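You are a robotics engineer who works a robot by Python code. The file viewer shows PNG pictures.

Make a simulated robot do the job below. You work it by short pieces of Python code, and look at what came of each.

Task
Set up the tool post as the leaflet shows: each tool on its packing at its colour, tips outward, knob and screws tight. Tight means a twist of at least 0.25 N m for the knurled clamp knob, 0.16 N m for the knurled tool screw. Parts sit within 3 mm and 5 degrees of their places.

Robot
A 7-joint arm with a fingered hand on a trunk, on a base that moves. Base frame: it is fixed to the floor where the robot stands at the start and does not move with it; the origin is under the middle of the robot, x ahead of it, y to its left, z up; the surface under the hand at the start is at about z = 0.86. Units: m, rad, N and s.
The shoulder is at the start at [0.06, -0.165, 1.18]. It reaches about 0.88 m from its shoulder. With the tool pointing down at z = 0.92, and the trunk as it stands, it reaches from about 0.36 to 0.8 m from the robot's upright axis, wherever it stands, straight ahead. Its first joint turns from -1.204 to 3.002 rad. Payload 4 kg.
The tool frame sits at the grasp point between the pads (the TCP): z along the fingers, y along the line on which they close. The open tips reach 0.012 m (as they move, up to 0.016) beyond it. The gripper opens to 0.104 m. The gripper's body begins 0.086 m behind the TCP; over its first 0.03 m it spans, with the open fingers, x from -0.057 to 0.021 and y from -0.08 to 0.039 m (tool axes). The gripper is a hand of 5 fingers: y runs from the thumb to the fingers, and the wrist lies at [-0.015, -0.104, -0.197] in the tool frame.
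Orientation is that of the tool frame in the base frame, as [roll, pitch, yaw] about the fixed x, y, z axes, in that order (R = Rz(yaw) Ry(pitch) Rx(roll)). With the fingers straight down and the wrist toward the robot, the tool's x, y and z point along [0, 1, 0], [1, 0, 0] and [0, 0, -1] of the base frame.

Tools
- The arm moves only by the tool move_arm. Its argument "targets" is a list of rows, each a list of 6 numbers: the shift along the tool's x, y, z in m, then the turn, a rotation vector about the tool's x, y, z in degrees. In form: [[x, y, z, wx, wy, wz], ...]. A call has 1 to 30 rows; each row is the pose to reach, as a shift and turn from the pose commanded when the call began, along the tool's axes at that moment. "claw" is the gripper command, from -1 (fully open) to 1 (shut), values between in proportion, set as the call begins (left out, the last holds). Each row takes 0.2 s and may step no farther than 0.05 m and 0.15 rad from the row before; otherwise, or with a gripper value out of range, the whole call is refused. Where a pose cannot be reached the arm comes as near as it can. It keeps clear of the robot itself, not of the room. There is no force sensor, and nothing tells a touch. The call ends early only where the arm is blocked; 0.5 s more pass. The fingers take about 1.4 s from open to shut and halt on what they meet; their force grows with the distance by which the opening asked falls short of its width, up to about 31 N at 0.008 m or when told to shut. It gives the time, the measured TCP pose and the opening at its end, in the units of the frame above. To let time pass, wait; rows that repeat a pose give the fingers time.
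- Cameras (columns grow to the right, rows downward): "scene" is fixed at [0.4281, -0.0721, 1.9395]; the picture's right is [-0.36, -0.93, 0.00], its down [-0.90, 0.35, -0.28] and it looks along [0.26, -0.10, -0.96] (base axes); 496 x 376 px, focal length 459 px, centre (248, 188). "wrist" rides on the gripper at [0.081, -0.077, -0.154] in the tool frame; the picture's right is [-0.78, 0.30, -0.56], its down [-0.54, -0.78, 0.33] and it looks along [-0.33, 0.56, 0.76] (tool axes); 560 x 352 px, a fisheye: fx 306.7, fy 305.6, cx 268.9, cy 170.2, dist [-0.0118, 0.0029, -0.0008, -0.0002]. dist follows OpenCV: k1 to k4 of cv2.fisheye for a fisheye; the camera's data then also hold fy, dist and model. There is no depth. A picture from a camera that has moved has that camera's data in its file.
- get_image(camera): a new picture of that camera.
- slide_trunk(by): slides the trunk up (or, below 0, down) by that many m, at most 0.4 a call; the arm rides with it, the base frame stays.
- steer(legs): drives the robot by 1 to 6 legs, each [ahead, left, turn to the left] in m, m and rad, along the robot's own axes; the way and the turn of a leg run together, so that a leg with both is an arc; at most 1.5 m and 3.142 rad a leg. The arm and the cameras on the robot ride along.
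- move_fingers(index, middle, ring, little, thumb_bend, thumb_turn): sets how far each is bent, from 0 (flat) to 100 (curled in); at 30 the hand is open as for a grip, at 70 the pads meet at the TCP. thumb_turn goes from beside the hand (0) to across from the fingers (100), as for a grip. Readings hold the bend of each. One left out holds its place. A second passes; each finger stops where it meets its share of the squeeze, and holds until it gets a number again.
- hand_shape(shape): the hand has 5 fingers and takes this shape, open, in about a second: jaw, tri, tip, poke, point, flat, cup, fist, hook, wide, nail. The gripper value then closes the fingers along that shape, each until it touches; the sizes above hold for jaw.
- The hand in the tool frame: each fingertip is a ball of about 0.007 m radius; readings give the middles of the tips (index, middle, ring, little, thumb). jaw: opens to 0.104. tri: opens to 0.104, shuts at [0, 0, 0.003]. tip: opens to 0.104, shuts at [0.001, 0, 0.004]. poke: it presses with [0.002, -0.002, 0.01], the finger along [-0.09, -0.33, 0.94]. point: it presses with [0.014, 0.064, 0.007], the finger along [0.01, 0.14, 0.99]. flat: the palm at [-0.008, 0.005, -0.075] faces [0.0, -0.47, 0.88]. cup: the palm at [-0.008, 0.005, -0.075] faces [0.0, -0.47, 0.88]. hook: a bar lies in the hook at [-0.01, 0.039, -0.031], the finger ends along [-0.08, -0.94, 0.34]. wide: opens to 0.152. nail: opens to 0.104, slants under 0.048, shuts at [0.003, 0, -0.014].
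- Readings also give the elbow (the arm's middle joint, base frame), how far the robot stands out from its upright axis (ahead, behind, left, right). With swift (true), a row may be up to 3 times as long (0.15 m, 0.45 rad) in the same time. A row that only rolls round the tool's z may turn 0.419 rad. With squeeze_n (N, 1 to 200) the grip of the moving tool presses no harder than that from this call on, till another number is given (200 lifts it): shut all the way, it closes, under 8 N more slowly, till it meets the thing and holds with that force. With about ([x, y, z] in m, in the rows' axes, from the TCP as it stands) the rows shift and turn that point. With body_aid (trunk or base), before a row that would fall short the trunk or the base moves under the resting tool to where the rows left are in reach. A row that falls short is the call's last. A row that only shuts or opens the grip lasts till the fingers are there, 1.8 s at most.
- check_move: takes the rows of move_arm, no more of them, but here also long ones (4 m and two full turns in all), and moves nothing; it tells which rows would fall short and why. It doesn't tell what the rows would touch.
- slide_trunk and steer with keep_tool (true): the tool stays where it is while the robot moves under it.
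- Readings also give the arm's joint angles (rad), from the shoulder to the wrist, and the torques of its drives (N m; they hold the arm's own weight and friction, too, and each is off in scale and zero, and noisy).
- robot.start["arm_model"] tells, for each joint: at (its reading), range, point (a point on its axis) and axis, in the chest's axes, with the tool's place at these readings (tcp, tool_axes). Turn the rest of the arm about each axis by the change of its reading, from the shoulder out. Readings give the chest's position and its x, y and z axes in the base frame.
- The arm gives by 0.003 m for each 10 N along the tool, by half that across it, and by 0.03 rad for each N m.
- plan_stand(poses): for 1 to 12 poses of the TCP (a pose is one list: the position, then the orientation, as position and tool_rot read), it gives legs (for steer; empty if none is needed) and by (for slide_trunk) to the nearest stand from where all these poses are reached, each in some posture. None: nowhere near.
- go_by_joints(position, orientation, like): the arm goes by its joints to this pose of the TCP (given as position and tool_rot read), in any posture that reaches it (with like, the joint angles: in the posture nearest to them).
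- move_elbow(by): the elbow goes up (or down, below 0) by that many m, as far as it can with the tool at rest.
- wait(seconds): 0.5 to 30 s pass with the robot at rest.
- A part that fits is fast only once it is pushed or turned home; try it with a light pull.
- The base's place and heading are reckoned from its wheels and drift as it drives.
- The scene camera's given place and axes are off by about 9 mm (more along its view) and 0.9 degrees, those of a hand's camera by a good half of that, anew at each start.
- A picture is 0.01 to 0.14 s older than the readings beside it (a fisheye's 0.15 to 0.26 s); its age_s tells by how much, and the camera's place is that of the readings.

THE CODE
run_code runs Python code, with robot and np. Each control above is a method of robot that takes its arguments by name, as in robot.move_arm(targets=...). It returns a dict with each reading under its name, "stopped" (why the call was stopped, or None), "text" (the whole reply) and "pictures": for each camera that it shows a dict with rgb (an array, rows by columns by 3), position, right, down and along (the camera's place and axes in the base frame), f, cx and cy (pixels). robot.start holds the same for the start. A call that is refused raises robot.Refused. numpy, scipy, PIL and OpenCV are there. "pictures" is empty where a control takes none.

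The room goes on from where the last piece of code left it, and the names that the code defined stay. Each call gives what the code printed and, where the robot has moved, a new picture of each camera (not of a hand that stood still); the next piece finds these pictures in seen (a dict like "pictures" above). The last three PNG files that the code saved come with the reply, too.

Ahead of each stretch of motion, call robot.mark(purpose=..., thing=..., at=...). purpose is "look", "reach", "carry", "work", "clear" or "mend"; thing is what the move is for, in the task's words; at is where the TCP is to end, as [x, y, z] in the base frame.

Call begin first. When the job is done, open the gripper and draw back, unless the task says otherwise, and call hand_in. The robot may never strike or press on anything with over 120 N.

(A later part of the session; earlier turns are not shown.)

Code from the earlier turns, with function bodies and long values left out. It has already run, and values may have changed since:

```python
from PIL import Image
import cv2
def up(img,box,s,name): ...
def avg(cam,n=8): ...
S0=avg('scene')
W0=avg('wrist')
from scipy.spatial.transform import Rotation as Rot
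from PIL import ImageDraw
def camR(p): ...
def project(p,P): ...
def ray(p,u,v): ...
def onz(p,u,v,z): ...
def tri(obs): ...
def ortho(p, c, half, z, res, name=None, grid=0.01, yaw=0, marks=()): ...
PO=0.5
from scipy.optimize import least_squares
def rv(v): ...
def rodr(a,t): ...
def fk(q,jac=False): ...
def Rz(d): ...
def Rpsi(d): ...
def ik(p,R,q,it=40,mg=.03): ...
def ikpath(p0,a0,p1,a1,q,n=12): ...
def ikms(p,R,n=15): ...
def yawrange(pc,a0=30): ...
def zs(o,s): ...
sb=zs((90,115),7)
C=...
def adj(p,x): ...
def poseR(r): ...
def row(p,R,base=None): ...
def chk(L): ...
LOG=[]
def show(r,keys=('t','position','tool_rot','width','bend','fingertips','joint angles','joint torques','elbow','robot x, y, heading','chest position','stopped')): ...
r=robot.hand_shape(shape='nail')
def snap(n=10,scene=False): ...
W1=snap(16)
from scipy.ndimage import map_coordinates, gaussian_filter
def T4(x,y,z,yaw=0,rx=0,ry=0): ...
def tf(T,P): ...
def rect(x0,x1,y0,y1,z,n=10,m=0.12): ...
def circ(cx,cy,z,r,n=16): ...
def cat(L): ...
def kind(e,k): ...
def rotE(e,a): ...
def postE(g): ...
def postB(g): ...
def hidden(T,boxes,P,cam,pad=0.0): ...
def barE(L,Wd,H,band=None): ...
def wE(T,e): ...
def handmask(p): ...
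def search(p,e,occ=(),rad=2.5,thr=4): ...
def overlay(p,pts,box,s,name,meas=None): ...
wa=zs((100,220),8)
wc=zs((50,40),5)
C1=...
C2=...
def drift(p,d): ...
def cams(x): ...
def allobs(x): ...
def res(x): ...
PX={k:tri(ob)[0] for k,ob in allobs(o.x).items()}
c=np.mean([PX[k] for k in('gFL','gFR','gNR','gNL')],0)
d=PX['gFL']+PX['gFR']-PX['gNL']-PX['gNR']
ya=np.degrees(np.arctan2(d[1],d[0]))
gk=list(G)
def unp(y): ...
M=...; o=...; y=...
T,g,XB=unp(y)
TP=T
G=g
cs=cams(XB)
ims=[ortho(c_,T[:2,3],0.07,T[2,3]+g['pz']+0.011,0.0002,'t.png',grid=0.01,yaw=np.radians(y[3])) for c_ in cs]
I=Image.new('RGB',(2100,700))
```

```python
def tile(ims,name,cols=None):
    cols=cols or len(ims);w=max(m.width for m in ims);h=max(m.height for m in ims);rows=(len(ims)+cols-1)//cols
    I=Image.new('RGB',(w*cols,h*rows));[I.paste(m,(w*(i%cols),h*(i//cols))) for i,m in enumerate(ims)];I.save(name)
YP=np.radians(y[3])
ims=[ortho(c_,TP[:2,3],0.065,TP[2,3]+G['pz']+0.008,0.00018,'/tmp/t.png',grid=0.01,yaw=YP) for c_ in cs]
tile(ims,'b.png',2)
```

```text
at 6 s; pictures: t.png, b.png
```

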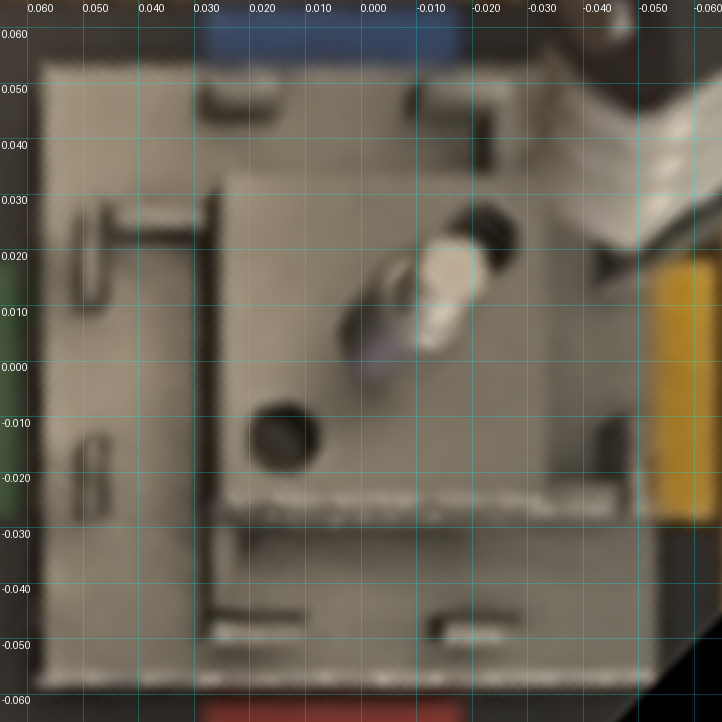

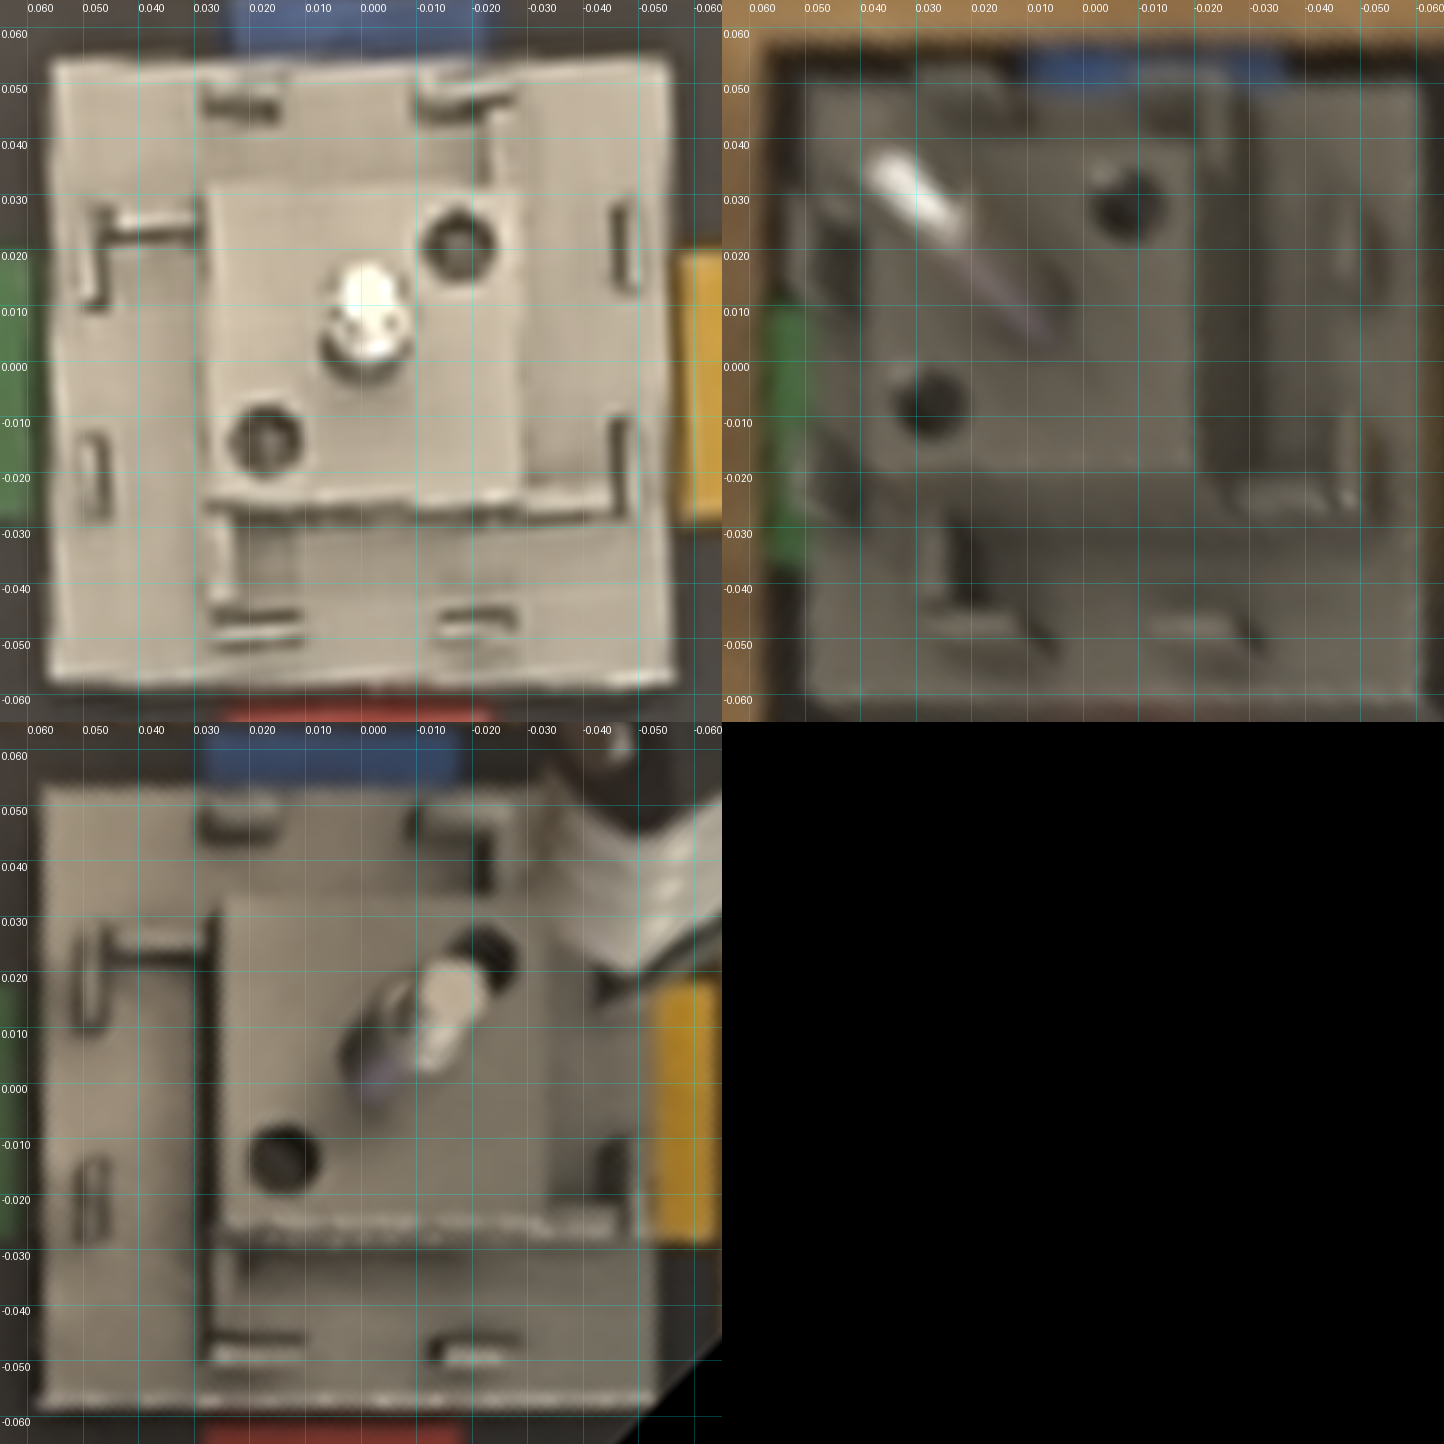

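```python
from scipy.ndimage import gaussian_filter1d
ST={'r':r}
def cur(): return np.array(ST['r']['position']),poseR(ST['r'])
def psi_of(R): return np.degrees(np.arctan2(R[1,1],R[0,1]))
def mk(w):
    # waypoint: (pos, psi) or (pos, psi, tilt about tool x, tilt about tool y)
    return np.r_[w[0],w[1],(w[2] if len(w)>2 else 0),(w[3] if len(w)>3 else 0)]
def Rof(v): return Rpsi(v[3])@rv(np.radians([v[4],v[5],0]))
def vof(p,R,near):
    a=psi_of(R);a+=360*np.round((near-a)/360)
    for i in range(3):
        t=np.degrees(Rot.from_matrix(Rpsi(a).T@R).as_rotvec());a-=t[2]
    return np.r_[p,a,t[0],t[1]]
PSI=[0.0];CV=[None]
def plan(ws,v=0.045,w=8.0,rnd=1.0,base=None,ease=2.0):
    b=base if base is not None else vof(*cur(),PSI[0])
    V=np.array([b]+[mk(x) for x in ws]);vs=np.broadcast_to(v,len(ws))
    d=np.diff(V,axis=0);c=np.maximum(np.maximum(np.linalg.norm(d[:,:3],axis=1)/vs,np.linalg.norm(d[:,3:],axis=1)/w),1e-3)
    s=np.r_[0,np.cumsum(c)];n=max(1,int(np.ceil(s[-1]+ease)));dt=0.02
    k=max(1,int(min(n-s[-1],n*0.5)/dt)) if n>1 else 1
    t=np.arange(0,n+dt/2,dt);Tm=n-k*dt if n>1 else n
    X=np.stack([np.interp(t/Tm*s[-1],s,V[:,j]) for j in range(6)],1)
    Xp=np.r_[np.repeat(X[:1],k,0),X];cs_=np.cumsum(Xp,0);X=(cs_[k:]-cs_[:-k])/k
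    out=X[np.round(np.arange(1,n+1)/dt).astype(int).clip(0,len(X)-1)];out[-1]=V[-1]
    return b,out
def rows_of(b,out):
    R0=Rof(b);rows=[];prev=np.zeros(3)
    for v in out:
        q=Rot.from_matrix(R0.T@Rof(v)).as_rotvec();a=np.linalg.norm(q)
        if a>1e-6:
            alt=q*(1-2*np.pi/a)
            if np.linalg.norm(alt-prev)<np.linalg.norm(q-prev): q=alt
        prev=q;rows.append([round(float(x),5) for x in np.r_[R0.T@(v[:3]-b[:3]),np.degrees(q)]])
    return rows
def brief(r):
    v=vof(np.array(r['position']),poseR(r),PSI[0])
    print('t',r['t'],'pose',v.round(4).tolist(),'w',r['width'],'stopped',r['stopped'],'| err mm',((v-CV[0])[:3]*1000).round(1),(v-CV[0])[3:].round(2))
    print('   q',r['joint angles'],'tau',r['joint torques'],'tips',r['fingertips'][0],r['fingertips'][4],'chest z',r['chest position'][2])
def go(ws,v=0.045,w=8.0,chain=False,hold=0,check=True,dry=False,ease=2.0,quiet=False,**kw):
    b,out=plan(ws,v,w,base=CV[0] if chain else None,ease=ease)
    if hold: out=np.r_[out,np.repeat(out[-1:],hold,0)]
    if check or dry:
        sub=out[np.unique(np.linspace(0,len(out)-1,min(30,len(out))).round().astype(int))]
        tx=robot.check_move(targets=rows_of(b,sub))['text'].split('\n')[0]
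        if dry or 'every row' not in tx: print(len(out),'rows;',tx);return None
    while len(out):
        part,out=out[:30],out[30:]
        r=robot.move_arm(targets=rows_of(b,part),**kw);b=part[-1];ST['r']=r;CV[0]=b;PSI[0]=b[3];LOG.append({k:v for k,v in r.items() if k!='pictures'})
        if r['stopped'] or 'short' in r['text']: print(r['text']);break
    if not quiet: brief(r)
    return r
def claw_for(wd): return float(np.clip(1-2*wd/0.104,-1,1))
c_rp=onz(cs[2],*wc(722,468),0.864);e1=onz(cs[2],*wc(842,492),0.864);e0=onz(cs[2],*wc(597,443),0.864);d=(e1-e0);print(c_rp,np.linalg.norm(d),np.degrees(np.arctan2(d[1],d[0])));d/=np.linalg.norm(d)
a=np.degrees(np.arctan2(d[1],d[0]))+90;pt=c_rp+0.038*d;print(pt,a)
robot.mark(purpose='reach',thing='red packing',at=[*pt[:2],0.865])
go([([pt[0]-.02,pt[1],0.97],a-3),([*pt[:2],0.90],a)],claw=claw_for(0.028))
```

```text
[ 0.8678 -0.082   0.864 ] 0.09145795541209285 -64.3947543628753
[ 0.8842 -0.1163  0.864 ] 25.605245637124696
t 9.7 pose [0.8855, -0.1137, 0.9024, 25.4509, -0.034, 0.1719] w 0.0289 stopped None | err mm [1.3 2.6 2.4] [-0.15 -0.03  0.17]
   q [-1.098, 2.112, 0.595, 1.431, 2.276, -0.464, -0.527] tau [18.07, 3.27, 6.33, -1.75, 0.11, 0.95, -0.12] tips [0.0022, 0.021, -0.0144] [0.0027, -0.0217, -0.0147] chest z 1.1791
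at 10 s; pictures: scene, wrist
```

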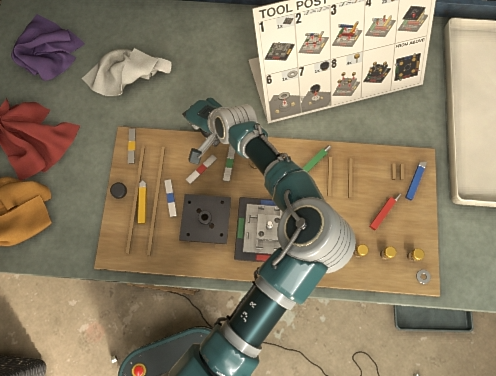

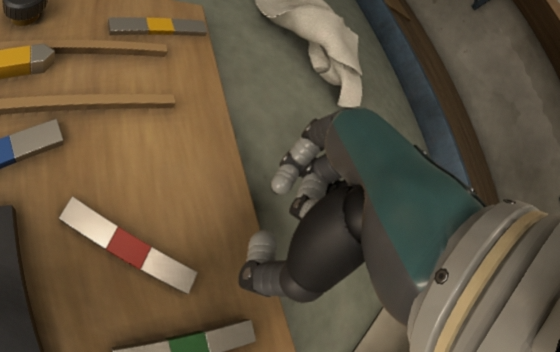

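```python
PICS={}
def shot(name,n=12):
    p=snap(n);p['r']=ST['r'];p['tcp'],p['Rt']=cur();PICS[name]=p;return p
W2=shot('rp_hover')
print('cam in tool',W2['Rt'].T@(W2['position']-W2['tcp']),(W2['Rt'].T@camR(W2)).T)
w2=adj(W2,XB[6:12])
tips=np.array(ST['r']['fingertips'])@W2['Rt'].T+W2['tcp']
def ball(c,cam,r=0.007,n=24):
    d=c-cam;d/=np.linalg.norm(d);a=np.cross(d,[0,0,1.]);a/=np.linalg.norm(a);b=np.cross(d,a);t=np.arange(n)*2*np.pi/n
    return c+r*(np.outer(np.cos(t),a)+np.outer(np.sin(t),b))
overlay(w2,np.r_[tips,ball(tips[0],w2['position']),ball(tips[4],w2['position'])],(225,110,365,310),7,'a.png')
up(W2['rgb'],(50,185,210,305),8,'b.png')
```

```text
cam in tool [ 0.0812 -0.0777 -0.1515] [[-0.7758  0.296  -0.5573]
 [-0.5346 -0.7776  0.331 ]
 [-0.3352  0.5546  0.7615]]
at 10 s; pictures: a.png, b.png
```

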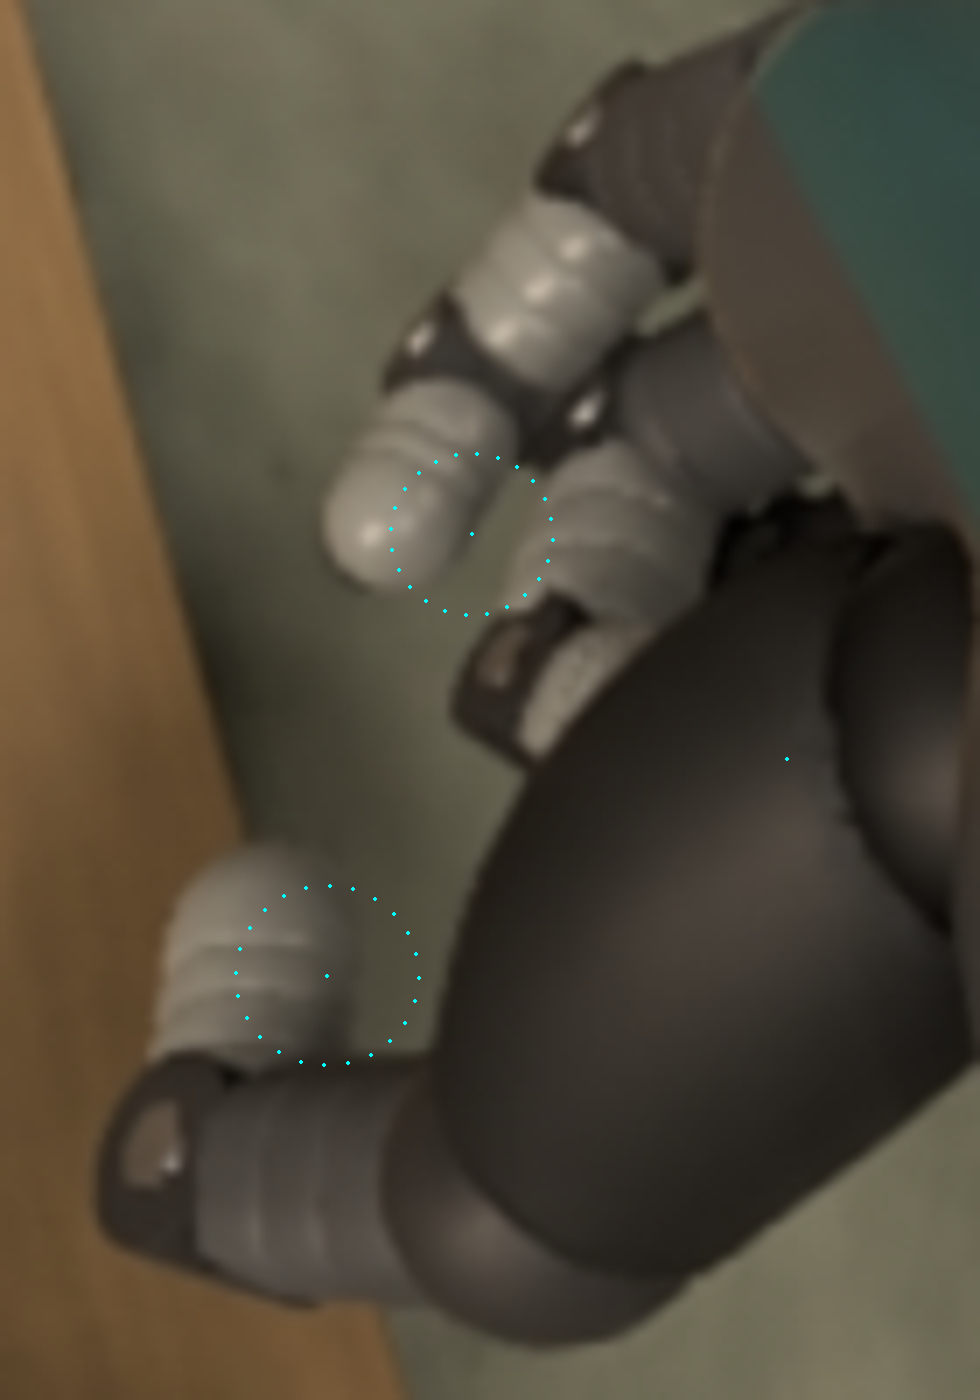

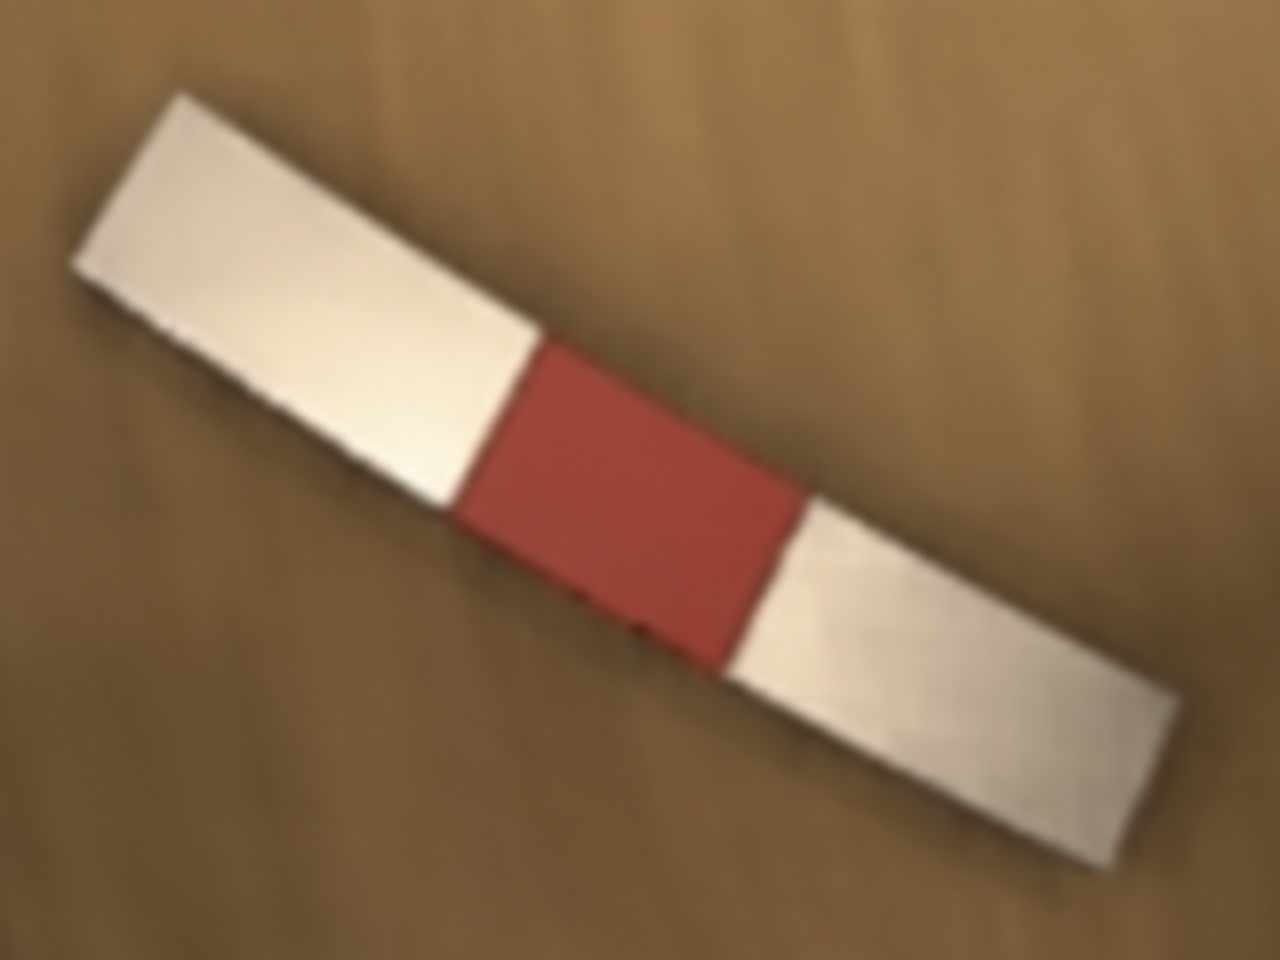

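```python
p=robot.start['pictures']['wrist'];Rs=poseR(robot.start)
print(Rs.T@(p['position']-np.array(robot.start['position'])),(Rs.T@camR(p)).T)
r1=r;print(poseR(r1).T@(W1['position']-np.array(r1['position'])),(poseR(r1).T@camR(W1)).T)
rw=robot.wait(seconds=0.5);print(rw['text'])
W2b=snap(2);print(W2b['position'],W2['position']);print(poseR(rw).T@(W2b['position']-np.array(rw['position'])),(poseR(rw).T@camR(W2b)).T)
```

```text
[ 0.0814 -0.0757 -0.1542] [[-0.7758  0.296  -0.5573]
 [-0.5347 -0.7773  0.3316]
 [-0.3349  0.5552  0.7613]]
[ 0.0818 -0.0756 -0.1545] [[-0.7764  0.2984 -0.5552]
 [-0.5356 -0.7766  0.3318]
 [-0.3322  0.5549  0.7626]]
t: 10.2
position: [0.8854, -0.1141, 0.9021]
tool_rot: [-3.14, -0.003, 2.014]
width: 0.0289
shape: nail
bend: [71.0, 93.0, 95.0, 96.0, 50.0, 100.0]
fingertips: [[0.0022, 0.021, -0.0144], [-0.0093, -0.004, -0.0474], [-0.0244, -0.007, -0.0543], [-0.0374, -0.0081, -0.0607], [0.0027, -0.0217, -0.0147]]
joint angles: [-1.098, 2.112, 0.595, 1.431, 2.276, -0.464, -0.527]
joint torques: [17.47, 3.46, 6.46, -1.97, 0.16, 0.85, -0.12]
elbow: [0.5134, -0.2046, 1.2489]
trunk travel left (down, up): [-0.675, 0.235]
robot x, y, heading: [0.285, 0.2503, -0.007]
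stands out: [0.663, 0.24, 0.24, 0.528]
chest position: [0.286, 0.2464, 1.1791]
chest axes: [[1.0, -0.0078, -0.0025], [0.0078, 1.0, 0.0037], [0.0025, -0.0038, 1.0]]
[ 0.7806 -0.0745  1.0539] [ 0.7805 -0.0742  1.0541]
[ 0.0812 -0.0779 -0.1514] [[-0.7756  0.2957 -0.5576]
 [-0.5351 -0.7767  0.3324]
 [-0.3347  0.5562  0.7607]]
at 10 s; pictures: scene, wrist
```

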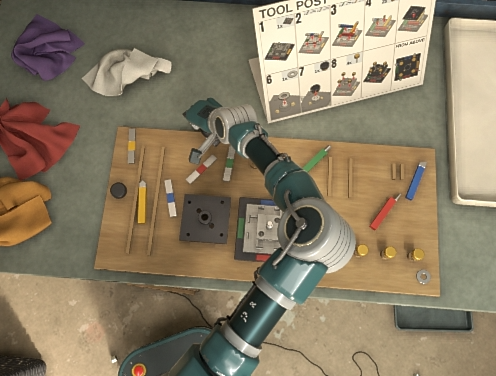

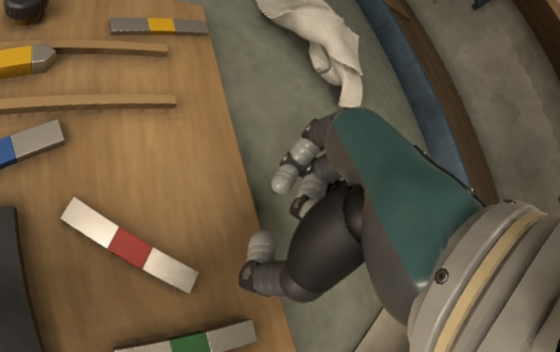

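```python
ST['r']=rw
CT=np.array([0.0814,-0.0757,-0.1542]);CR=Rs.T@camR(robot.start['pictures']['wrist'])
def toolcam(p):
    q=dict(p);q['position']=CT.copy();q['right'],q['down'],q['along']=CR.T;return q
ims=[]
for p,rr in((W1,r1),(W2,rw)):
    q=toolcam(p);t=np.array(rr['fingertips'])
    ims.append(overlay(q,np.r_[t[[0,4]],ball(t[0],CT),ball(t[4],CT)],(205,115,325,325),6,None))
tile(ims,'a.png')
for rr in (robot.start,r1,rw):
    p_,R_=fk(np.array(rr['joint angles']));Ca=np.array(rr['chest axes']).T;P=np.array(rr['chest position'])+Ca@p_
    print(poseR(rr).T@(P-np.array(rr['position'])),Rot.from_matrix(poseR(rr).T@Ca@R_).as_rotvec())
```

```text
[ 0.0038  0.0009 -0.0008] [ 0.0008 -0.0042 -0.0001]
[ 0.0042  0.0013 -0.0009] [ 0.0009 -0.0023 -0.0013]
[0.0038 0.0004 0.    ] [ 0.0002 -0.0041 -0.0006]
at 10 s; pictures: a.png
```

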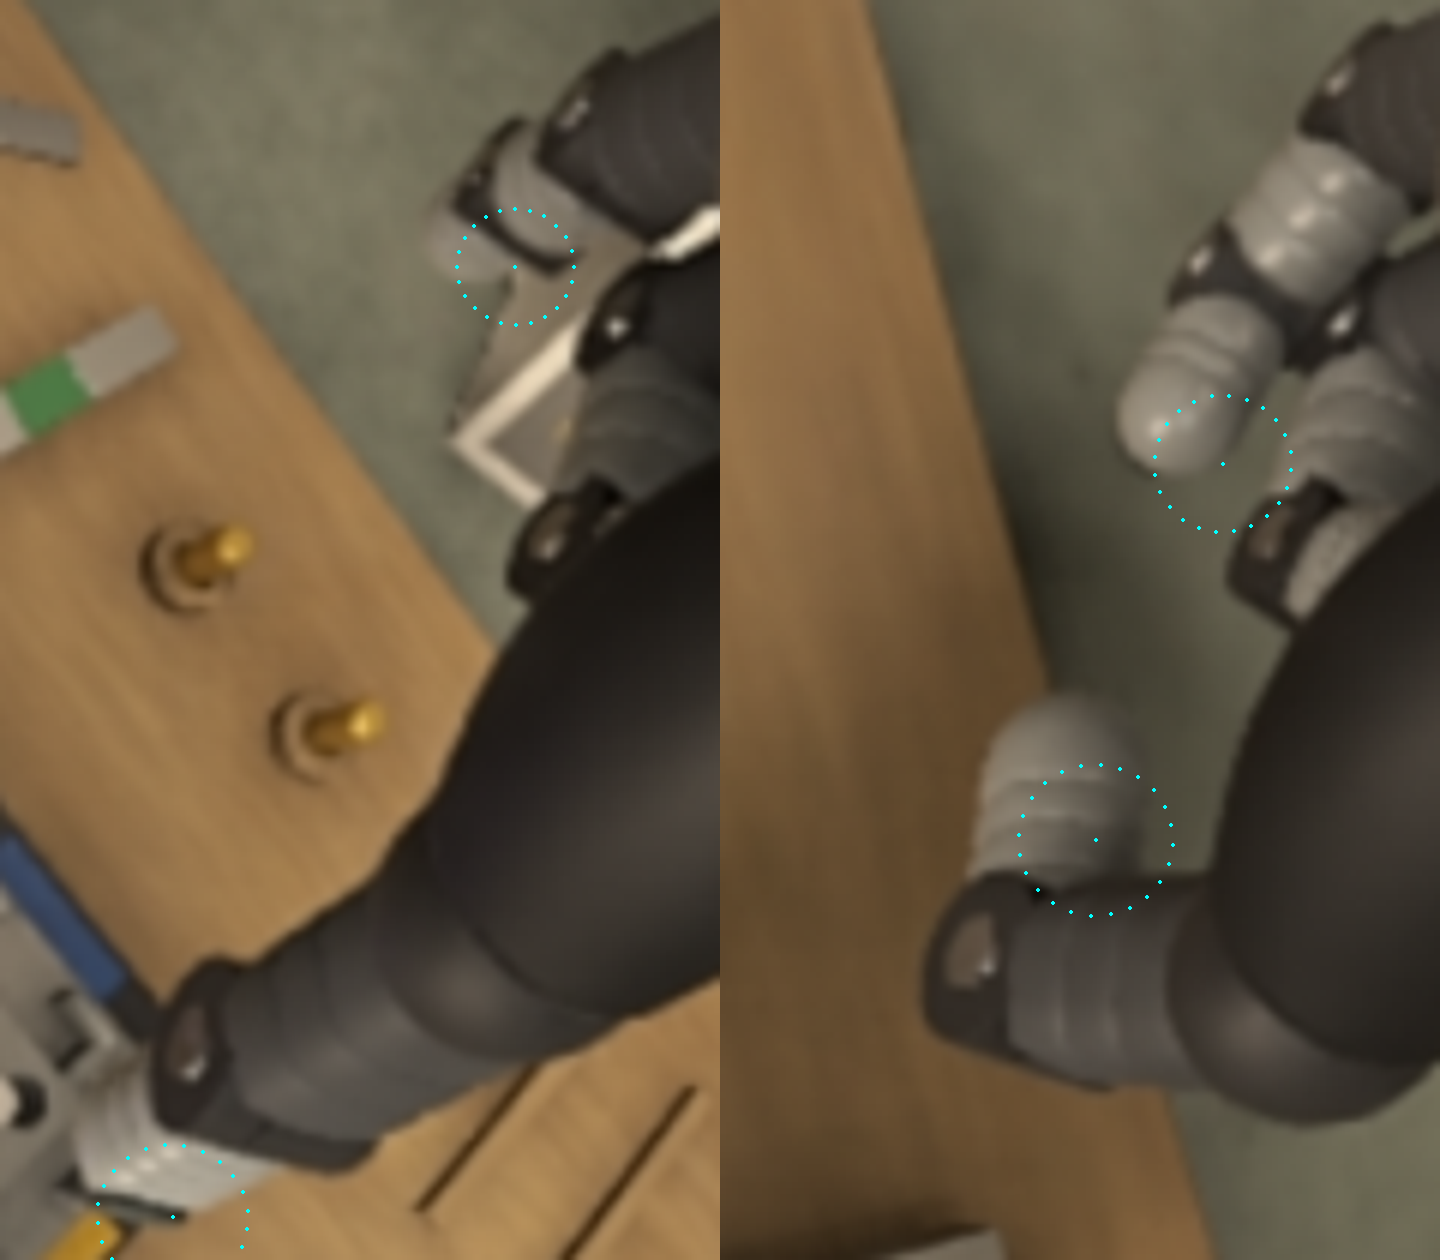

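```python
import time
PR={};PS={}   # values, priors (mean,sigma)
def addp(k,v,sig,mean=None):
    PR[k]=np.atleast_1d(np.array(v,float)).copy();PS[k]=(np.atleast_1d(np.array(v if mean is None else mean,float)).copy(),np.broadcast_to(np.array(sig,float),PR[k].shape).copy())
addp('X',[.004,.004,-.002,.003,.003,.003],[.004]*3+[.006]*3,[0]*6)
addp('SCN',XB[:6],[.012]*3+[.012]*3,[0]*6)
addp('dr0',XB[12:15],[.006,.006,.01],[0]*3);addp('drA',[0,0,0],1e-6)
addp('zb',.8605,.004)
addp('G',[G[k] for k in gk],.002)
addp('post',[.616,-.177,-25.1],[.02,.02,3])
addp('pk',[.092,.016,.024],.003)
for k,v in dict(rp=(.868,-.082,-64.4),yp=(.935,.068,-18),gp=(.807,-.146,-29.5),bp=(.774,.018,-9.5)).items(): addp(k,v,[.02,.02,5]);addp(k+'h',.003,.002)
SRC=['tcp']
VIEW={}
def addview(name,p,objs,dr='drA',sig=(.001,.001)):
    VIEW[name]=dict(p=p,objs=list(objs),dr=dr,M={},pts=[])
    if p.get('model')=='fisheye': addp('e_'+name,[0]*6,[sig[0]]*3+[sig[1]]*3)
def toolT(name,P=None):
    P=P or PR;V=VIEW[name];p=V['p'];e=P['e_'+name];d=P[V['dr']]
    Rt=camR(p)@CR.T
    t=p['tcp'] if SRC[0]=='tcp' else p['position']-Rt@CT
    Rd=rodr(np.array([0,0,1.]),d[2]);c=np.array([.28,.25,0])
    T=np.eye(4);T[:3,:3]=Rd@Rt@rv(e[3:]);T[:3,3]=Rd@(t+e[:3]-c)+c+[d[0],d[1],0];return T
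def camT(p,T,P=None):
    P=P or PR;q=dict(p);R=T[:3,:3]@CR@rv(P['X'][3:]);q['position']=tf(T,CT+CR@P['X'][:3]);q['right'],q['down'],q['along']=R.T;return q
def cam(name,P=None):
    P=P or PR;p=VIEW[name]['p']
    if p.get('model')!='fisheye': return adj(p,P['SCN'])
    return camT(p,toolT(name,P),P)
def gd(P): return dict(zip(gk,P['G']))
def postT(P=None): P=P or PR;return T4(*P['post'][:2],P['zb'][0],P['post'][2])
_c={}
def memo(f,*a):
    k=(f.__name__,)+tuple(a)
    if k not in _c:
        if len(_c)>3000:_c.clear()
        _c[k]=f(*a)
    return _c[k]
def postEt(*g): return postE(dict(zip(gk,g)))
OBJ={'post':lambda P:wE(postT(P),memo(postEt,*P['G']))}
def flatpk(k): return lambda P:wE(T4(*P[k][:2],P['zb'][0],P[k][2]),memo(barE,P['pk'][0],P['pk'][1],P[k+'h'][0],P['pk'][2]))
for k in('rp','yp','gp','bp'): OBJ[k]=flatpk(k)
OCC=lambda:[(postT(),postB(gd(PR)))]
def match(names,rad):
    for n in names:
        V=VIEW[n];c=cam(n)
        if 'sm' not in V['p']: V['p']['sm']=gaussian_filter(V['p']['f32'],(.5,.5,0))
        c['sm']=V['p']['sm']
        for ob in V['objs']: V['M'][ob]=search(c,OBJ[ob](PR),OCC()+V.get('occ',[]),rad)
def vres(n,P,cache):
    V=VIEW[n];c=cam(n,P);r=[]
    for ob,m in V['M'].items():
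        if ob not in cache: cache[ob]=OBJ[ob](P)[0]
        r.append(((project(c,cache[ob][m[0]])-m[1])*m[2]).sum(1)/0.5)
    for f,uv,sg in V['pts']: r.append((project(c,f(P,n))-np.array(uv))/sg)
    return np.concatenate(r) if r else np.zeros(0)
def solve(names,free,rads=(3,1.5),verbose=True,nfev=8):
    free=list(free)+['e_'+n for n in names if 'e_'+n in PR and 'e_'+n not in free]
    sz=[len(PR[k]) for k in free];ix=np.r_[0,np.cumsum(sz)];sg=np.concatenate([PS[k][1] for k in free]);mu=np.concatenate([PS[k][0] for k in free])
    def un(x):
        P=dict(PR);v=mu+x*sg
        for i,k in enumerate(free): P[k]=v[ix[i]:ix[i+1]]
        return P
    def allr(x,only=None,base=None):
        P=un(x);c={};return [vres(n,P,c) if only in(None,n) else base[i] for i,n in enumerate(names)]
    own=sum([[k[2:] if k.startswith('e_') else None]*s_ for k,s_ in zip(free,sz)],[])
    for rad in rads:
        if rad: match(names,rad)
        x=(np.concatenate([PR[k] for k in free])-mu)/sg
        for it in range(nfev):
            b=allr(x);r0=np.concatenate(b)
            if it in(0,3):
                J=np.zeros((len(r0),len(x)))
                for j in range(len(x)):
                    xx=x.copy();xx[j]+=1e-3;J[:,j]=(np.concatenate(allr(xx,own[j],b))-r0)/1e-3
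            wt=1/(1+r0**2);H=J.T@(J*wt[:,None])+np.eye(len(x));x=x-np.linalg.solve(H,J.T@(wt*r0)+x)
        PR.update(un(x))
    sd=np.sqrt(np.diag(np.linalg.inv(H)))*sg
    if verbose:
        for i,k in enumerate(free):
            if verbose>1 or not k.startswith('e_') or len(names)<8: print(k,PR[k].round(4),'+-',sd[ix[i]:ix[i+1]].round(4))
        b=allr(x);print({n:(len(r),round(float(np.median(np.abs(r)))*.5,2)) for n,r in zip(names,b) if len(r)},'cost',round(np.log1p(np.concatenate(b)**2).sum(),1),round(x@x,1))
def showfit(n,box,s,name=None):
    V=VIEW[n];pts=[OBJ[ob](PR)[0][m[0]] for ob,m in V['M'].items()]+[f(PR,n)[None] for f,uv,sg in V['pts']]
    return overlay(cam(n),np.concatenate(pts),box,s,name,np.concatenate([m[1] for m in V['M'].values()]))
W0['tcp']=np.array(robot.start['position']);W1['tcp']=np.array(r1['position'])
W0['polys']=[[(215,292),(290,235),(330,280),(260,320),(215,322)],[(265,140),(300,115),(335,110),(335,180),(275,180)]]
W2['polys']=[[(235,225),(290,225),(330,280),(300,305),(235,295)],[(268,180),(305,120),(335,110),(335,200),(275,200)]]
addview('S0',S0,['post','rp','yp','gp','bp']);addview('W0',W0,['post','gp'],'dr0');addview('W1',W1,['post','rp','yp','gp','bp']);addview('W2',W2,['rp','yp','gp','bp'])
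def tipf(t): return lambda P,n:tf(toolT(n,P),t)
VIEW['W1']['pts']+=[(tipf(r1['fingertips'][0]),(284.2,154.2),1.5),(tipf(r1['fingertips'][4]),(227.5,305),3)]
VIEW['W2']['pts']+=[(tipf(rw['fingertips'][0]),(281.3,184.7),1.0),(tipf(rw['fingertips'][4]),(260.8,242),2.5)]
# corner points to start from
def cpt(k,sx,sy): return lambda P,n:tf(T4(*P[k][:2],P['zb'][0],P[k][2]),[sx*P['pk'][0]/2,sy*P['pk'][1]/2,P[k+'h'][0]])
z2=zs((50,185),8)
VIEW['W2']['pts']+=[(cpt('rp',-1,1),z2(181,90),.5),(cpt('rp',-1,-1),z2(70,265),.5),(cpt('rp',1,1),z2(1182,698),.5),(cpt('rp',1,-1),z2(1108,872),.5)]
def ctr(k): return lambda P,n:np.r_[P[k][:2],P['zb'][0]+P[k+'h'][0]]
tmp={'S0':dict(rp=sb(748,247),yp=sb(291,215),bp=sb(564,579),gp=sb(977,336)),'W1':dict(rp=wc(722,468),yp=wc(479,111),bp=wc(337,510),gp=wc(814,704)),'W2':dict(yp=(160.5,24))}
for n,d_ in tmp.items(): VIEW[n]['pts']+=[(ctr(k),uv,.5) for k,uv in d_.items()]
def ppt(v): return lambda P,n:tf(postT(P),v)
for k,v in dict(gFL=(.056,.056,.024),gNL=(-.056,.056,.024),gNR=(-.056,-.056,.024),hNL=(-.0172,.0172,.0473)).items():
    VIEW['S0']['pts'].append((ppt(v),C[k][0],1));VIEW['W0']['pts'].append((ppt(v),C[k][1],1));VIEW['W1']['pts'].append((ppt(v),C1[k],1))
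FREE=['X','SCN','dr0','zb','G','post','pk','rp','yp','gp','bp','rph','yph','gph','bph']
t0=time.time()
for src in('cam','tcp'):
    SRC[0]=src
    for V in VIEW.values(): V['M']={}
    solve(list(VIEW),FREE,(0,2.5,1.5))
print(time.time()-t0)
showfit('W2',(0,0,280,352),4,'a.png')
```

```text
X [ 0.0037  0.0054 -0.002   0.0042  0.0029  0.0024] +- [0.0006 0.0007 0.0024 0.0026 0.0021 0.0033]
SCN [-0.003  -0.0112  0.0003 -0.004  -0.0115 -0.0087] +- [0.0041 0.0044 0.0035 0.0039 0.0037 0.004 ]
dr0 [-0.0049 -0.0005 -0.0016] +- [0.0022 0.0022 0.0022]
zb [0.8663] +- [0.0022]
G [0.0754 0.0092 0.0555 0.0249 0.0592 0.0723 0.024  0.017  0.0059 0.0282 0.0478] +- [0.0003 0.0005 0.0003 0.0007 0.0002 0.0003 0.0002 0.0001 0.0001 0.0001 0.0005]
post [  0.6124  -0.1796 -24.9575] +- [0.0017 0.0014 0.2417]
pk [0.0918 0.0155 0.0239] +- [0.0004 0.0002 0.0002]
rp [  0.8637  -0.0847 -65.3318] +- [0.0018 0.0011 0.5225]
yp [  0.9346   0.064  -18.5801] +- [0.0019 0.0012 0.39  ]
gp [  0.8015  -0.1496 -30.1974] +- [0.0017 0.0011 0.3053]
bp [ 0.7703  0.0134 -9.5403] +- [0.0016 0.0011 0.379 ]
rph [0.0036] +- [0.0007]
yph [0.0017] +- [0.0005]
gph [0.0087] +- [0.0005]
bph [0.0046] +- [0.0006]
e_W0 [-0.0001 -0.      0.0008 -0.0005  0.0005 -0.0001] +- [0.001  0.001  0.0008 0.0009 0.001  0.001 ]
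e_W1 [ 0.0002  0.0004 -0.0007 -0.0001 -0.0005 -0.0007] +- [0.0008 0.0009 0.0007 0.0009 0.0009 0.0009]
e_W2 [-0.0001 -0.0004 -0.0005  0.0004  0.      0.0007] +- [0.0008 0.0009 0.0008 0.001  0.001  0.0009]
{'S0': (427, 0.14), 'W0': (238, 0.17), 'W1': (373, 0.17), 'W2': (91, 0.13)} cost 402.8 22.9
X [ 0.0032  0.0053 -0.0024  0.0042  0.0059  0.003 ] +- [0.0006 0.0007 0.0024 0.0026 0.0021 0.0033]
SCN [-0.004  -0.0113 -0.0038 -0.0028 -0.009  -0.0071] +- [0.0042 0.0045 0.0036 0.004  0.0037 0.0039]
dr0 [-0.0063 -0.0021 -0.0026] +- [0.0022 0.0022 0.0022]
zb [0.864] +- [0.0022]
G [0.0758 0.0092 0.0558 0.0249 0.0594 0.0728 0.0242 0.0171 0.0059 0.0283 0.0479] +- [0.0003 0.0005 0.0003 0.0007 0.0002 0.0003 0.0002 0.0001 0.0001 0.0001 0.0005]
post [  0.6129  -0.1818 -25.0484] +- [0.0017 0.0014 0.2406]
pk [0.0926 0.0153 0.0237] +- [0.0004 0.0002 0.0002]
rp [  0.8659  -0.0868 -65.4125] +- [0.0018 0.0011 0.5163]
yp [  0.9377   0.0623 -18.9386] +- [0.0019 0.0013 0.4572]
gp [  0.8034  -0.152  -30.0323] +- [0.0017 0.0011 0.2979]
bp [ 0.7718  0.0122 -9.4564] +- [0.0016 0.0011 0.3772]
rph [0.0039] +- [0.0007]
yph [0.0014] +- [0.0005]
gph [0.0086] +- [0.0005]
bph [0.0048] +- [0.0007]
e_W0 [-0.0002 -0.0001  0.0004 -0.0002  0.0005 -0.0001] +- [0.001  0.001  0.0008 0.0009 0.001  0.001 ]
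e_W1 [ 0.0003  0.0002 -0.0009  0.     -0.0006 -0.0005] +- [0.0008 0.0009 0.0007 0.0009 0.001  0.0009]
e_W2 [-0.0002 -0.0001  0.0003 -0.      0.0001  0.0006] +- [0.0008 0.0009 0.0008 0.001  0.001  0.0009]
{'S0': (427, 0.14), 'W0': (238, 0.17), 'W1': (373, 0.16), 'W2': (61, 0.34)} cost 395.3 21.6
8.941193342208862
at 10 s; pictures: a.png
```

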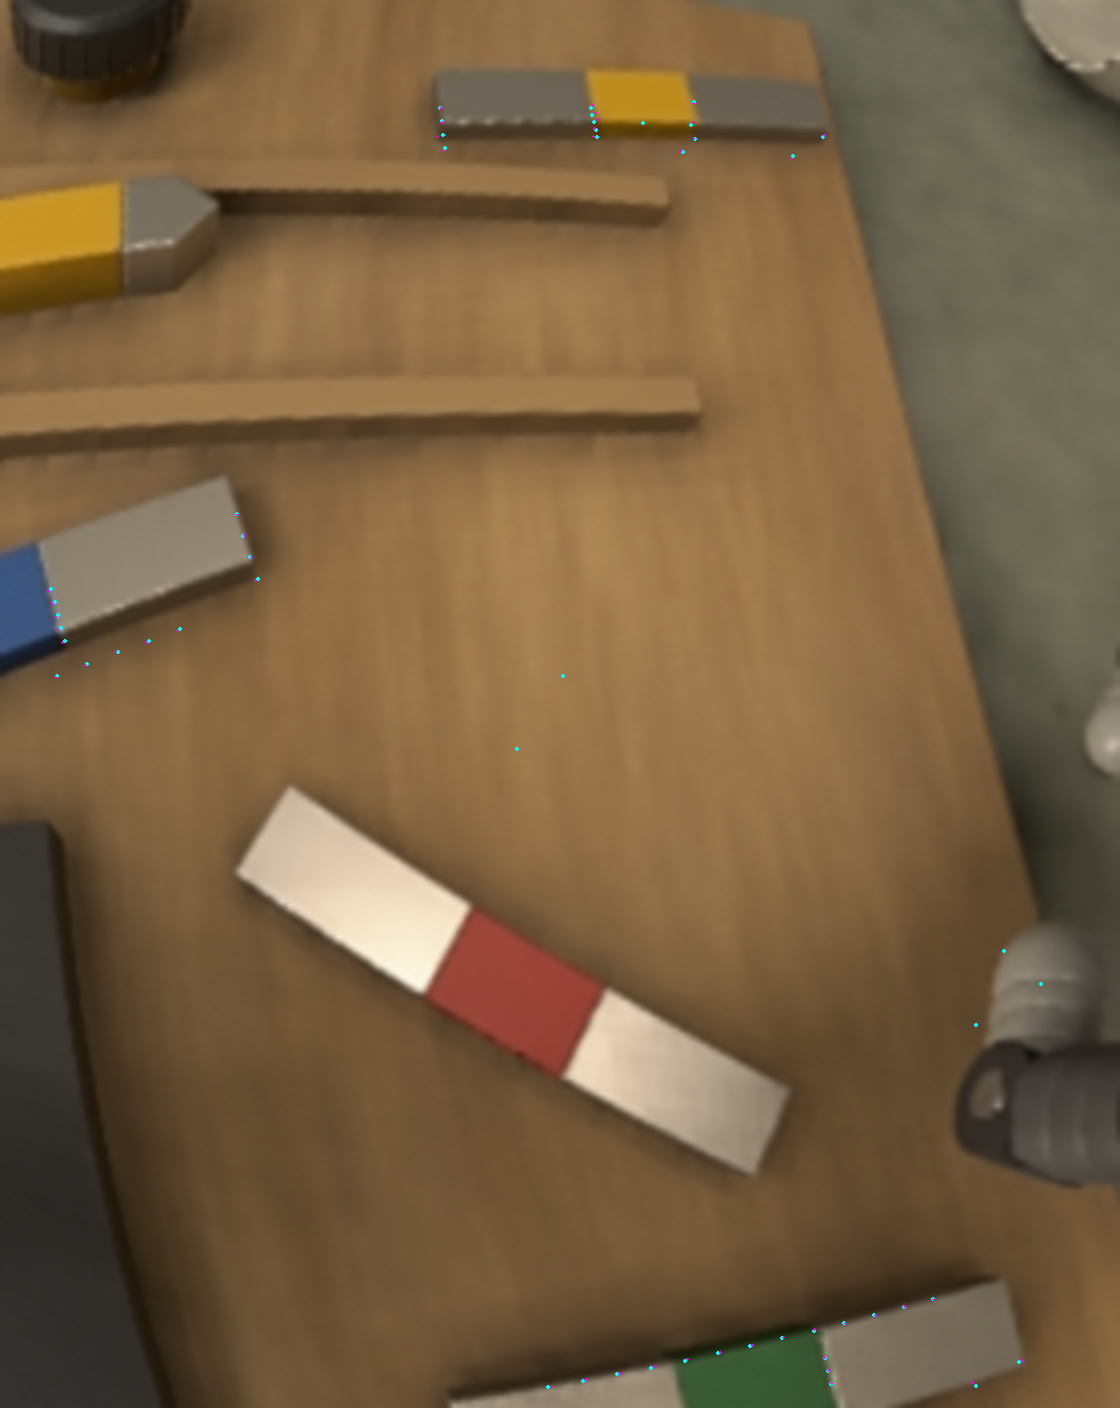

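```python
S2=snap(4,True)
d_=np.abs(S2['f32']-S0['f32']).max(2)
tile([Image.fromarray(S0['rgb']).crop((90,110,450,300)).resize((1440,760),Image.LANCZOS),Image.fromarray(S2['rgb']).crop((90,110,450,300)).resize((1440,760),Image.LANCZOS)],'b.png',1)
c=cam('W2');a_=onz(c,*z2(125,177),.865);b_=onz(c,*z2(1145,785),.865);print(a_,b_,np.linalg.norm(a_-b_))
addp('rp2',[*((a_+b_)/2)[:2],np.degrees(np.arctan2(*(b_-a_)[[1,0]]))],[.02,.02,5])
def flatpk(k): return lambda P:wE(T4(*P[k][:2],P['zb'][0],P[k][2]),memo(barE,P['pk'][0],P['pk'][1],P[k[:2]+'h'][0],P['pk'][2]))
def cpt(k,sx,sy): return lambda P,n:tf(T4(*P[k][:2],P['zb'][0],P[k][2]),[sx*P['pk'][0]/2,sy*P['pk'][1]/2,P[k[:2]+'h'][0]])
OBJ['rp2']=flatpk('rp2');VIEW['W2']['objs']=['rp2','yp','gp','bp']
VIEW['W2']['pts']=VIEW['W2']['pts'][:2]+[(cpt('rp2',-1,1),z2(181,90),.5),(cpt('rp2',-1,-1),z2(70,265),.5),(cpt('rp2',1,1),z2(1182,698),.5),(cpt('rp2',1,-1),z2(1108,872),.5),(ctr('yp'),(160.5,24),.3),(cpt('bp',1,1),(56.5,119.3),.3),(cpt('gp',1,1),(251,319.8),.3)]
addview('S2',S2,['rp2','yp','bp'])
FREE+=['rp2']
for src in('tcp','cam'):
    SRC[0]=src
    for V in VIEW.values(): V['M']={}
    solve(list(VIEW),FREE,(0,0,2.5,1.5))
showfit('W2',(0,0,280,352),4,'a.png')
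```

```text
[ 0.7973 -0.0361  0.865 ] [ 0.8368 -0.1224  0.865 ] 0.09495517557347387
X [ 0.0032  0.0063 -0.0018  0.0088  0.0057  0.0028] +- [0.0006 0.0007 0.0024 0.0025 0.002  0.0032]
SCN [-0.0027 -0.0083 -0.0018  0.0005 -0.0114 -0.0079] +- [0.004  0.0043 0.0035 0.0038 0.0036 0.0039]
dr0 [-0.0034 -0.0004 -0.0041] +- [0.0022 0.0022 0.0022]
zb [0.8671] +- [0.0022]
G [0.0755 0.0089 0.0555 0.0245 0.0591 0.0723 0.0241 0.017  0.0059 0.0282 0.0473] +- [0.0003 0.0005 0.0003 0.0006 0.0002 0.0003 0.0002 0.0001 0.0001 0.0001 0.0004]
post [  0.6137  -0.1806 -24.98  ] +- [0.0017 0.0014 0.2399]
pk [0.0919 0.0153 0.0242] +- [0.0004 0.0001 0.0002]
rp [  0.8664  -0.0857 -65.3233] +- [0.0018 0.0011 0.5043]
yp [  0.9367   0.063  -18.4687] +- [0.0019 0.0012 0.3628]
gp [  0.8031  -0.1507 -29.8554] +- [0.0017 0.0011 0.2957]
bp [ 0.7722  0.0129 -9.1347] +- [0.0016 0.0011 0.3334]
rph [0.0026] +- [0.0005]
yph [0.002] +- [0.0004]
gph [0.0088] +- [0.0005]
bph [0.004] +- [0.0006]
rp2 [  0.8165  -0.0799 -65.2359] +- [0.0017 0.001  0.2652]
e_W0 [-0.0001 -0.      0.      0.0001  0.0003 -0.    ] +- [0.001  0.001  0.0008 0.0009 0.001  0.001 ]
e_W1 [ 0.0001  0.0006  0.      0.0003 -0.0006  0.0002] +- [0.0008 0.0008 0.0007 0.0009 0.0009 0.0009]
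e_W2 [ 0.     -0.0005 -0.0005 -0.0007  0.0003 -0.0002] +- [0.0008 0.0009 0.0008 0.0009 0.001  0.0009]
{'S0': (427, 0.14), 'W0': (238, 0.16), 'W1': (371, 0.17), 'W2': (130, 0.2), 'S2': (138, 0.18)} cost 356.5 23.6
X [ 0.0037  0.0054 -0.0018  0.0043  0.003   0.0012] +- [0.0006 0.0007 0.0024 0.0025 0.0021 0.0033]
SCN [-0.0045 -0.0077  0.0003 -0.0007 -0.0101 -0.009 ] +- [0.004  0.0042 0.0035 0.0037 0.0036 0.0039]
dr0 [-0.0041 -0.     -0.0023] +- [0.0022 0.0022 0.0022]
zb [0.8669] +- [0.0022]
G [0.0753 0.0092 0.0554 0.0247 0.0591 0.0723 0.0239 0.017  0.0059 0.0281 0.0476] +- [0.0003 0.0005 0.0003 0.0007 0.0002 0.0003 0.0002 0.0001 0.0001 0.0001 0.0005]
post [  0.6123  -0.1796 -24.9143] +- [0.0017 0.0014 0.2412]
pk [0.0918 0.0156 0.0242] +- [0.0004 0.0001 0.0002]
rp [  0.8651  -0.0849 -64.9095] +- [0.0018 0.0011 0.4721]
yp [  0.9344   0.0637 -18.4762] +- [0.0019 0.0012 0.338 ]
gp [  0.8016  -0.1496 -30.2702] +- [0.0017 0.0011 0.2819]
bp [ 0.7705  0.0135 -9.3451] +- [0.0016 0.0011 0.327 ]
rph [0.0007] +- [0.0005]
yph [0.0008] +- [0.0003]
gph [0.0082] +- [0.0005]
bph [0.0027] +- [0.0005]
rp2 [  0.8143  -0.081  -65.3003] +- [0.0017 0.0011 0.2626]
e_W0 [-0.0001 -0.      0.0009 -0.0006  0.0006 -0.    ] +- [0.001  0.001  0.0008 0.0009 0.001  0.001 ]
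e_W1 [ 0.0001  0.0005 -0.0007  0.     -0.0004 -0.0008] +- [0.0008 0.0008 0.0007 0.0009 0.0009 0.0008]
e_W2 [ 0.     -0.0005 -0.0006  0.0004 -0.0001  0.0007] +- [0.0008 0.0009 0.0008 0.0009 0.001  0.0009]
{'S0': (427, 0.14), 'W0': (238, 0.17), 'W1': (371, 0.18), 'W2': (146, 0.14), 'S2': (138, 0.13)} cost 315.4 23.3
at 10 s; pictures: b.png, a.png
```

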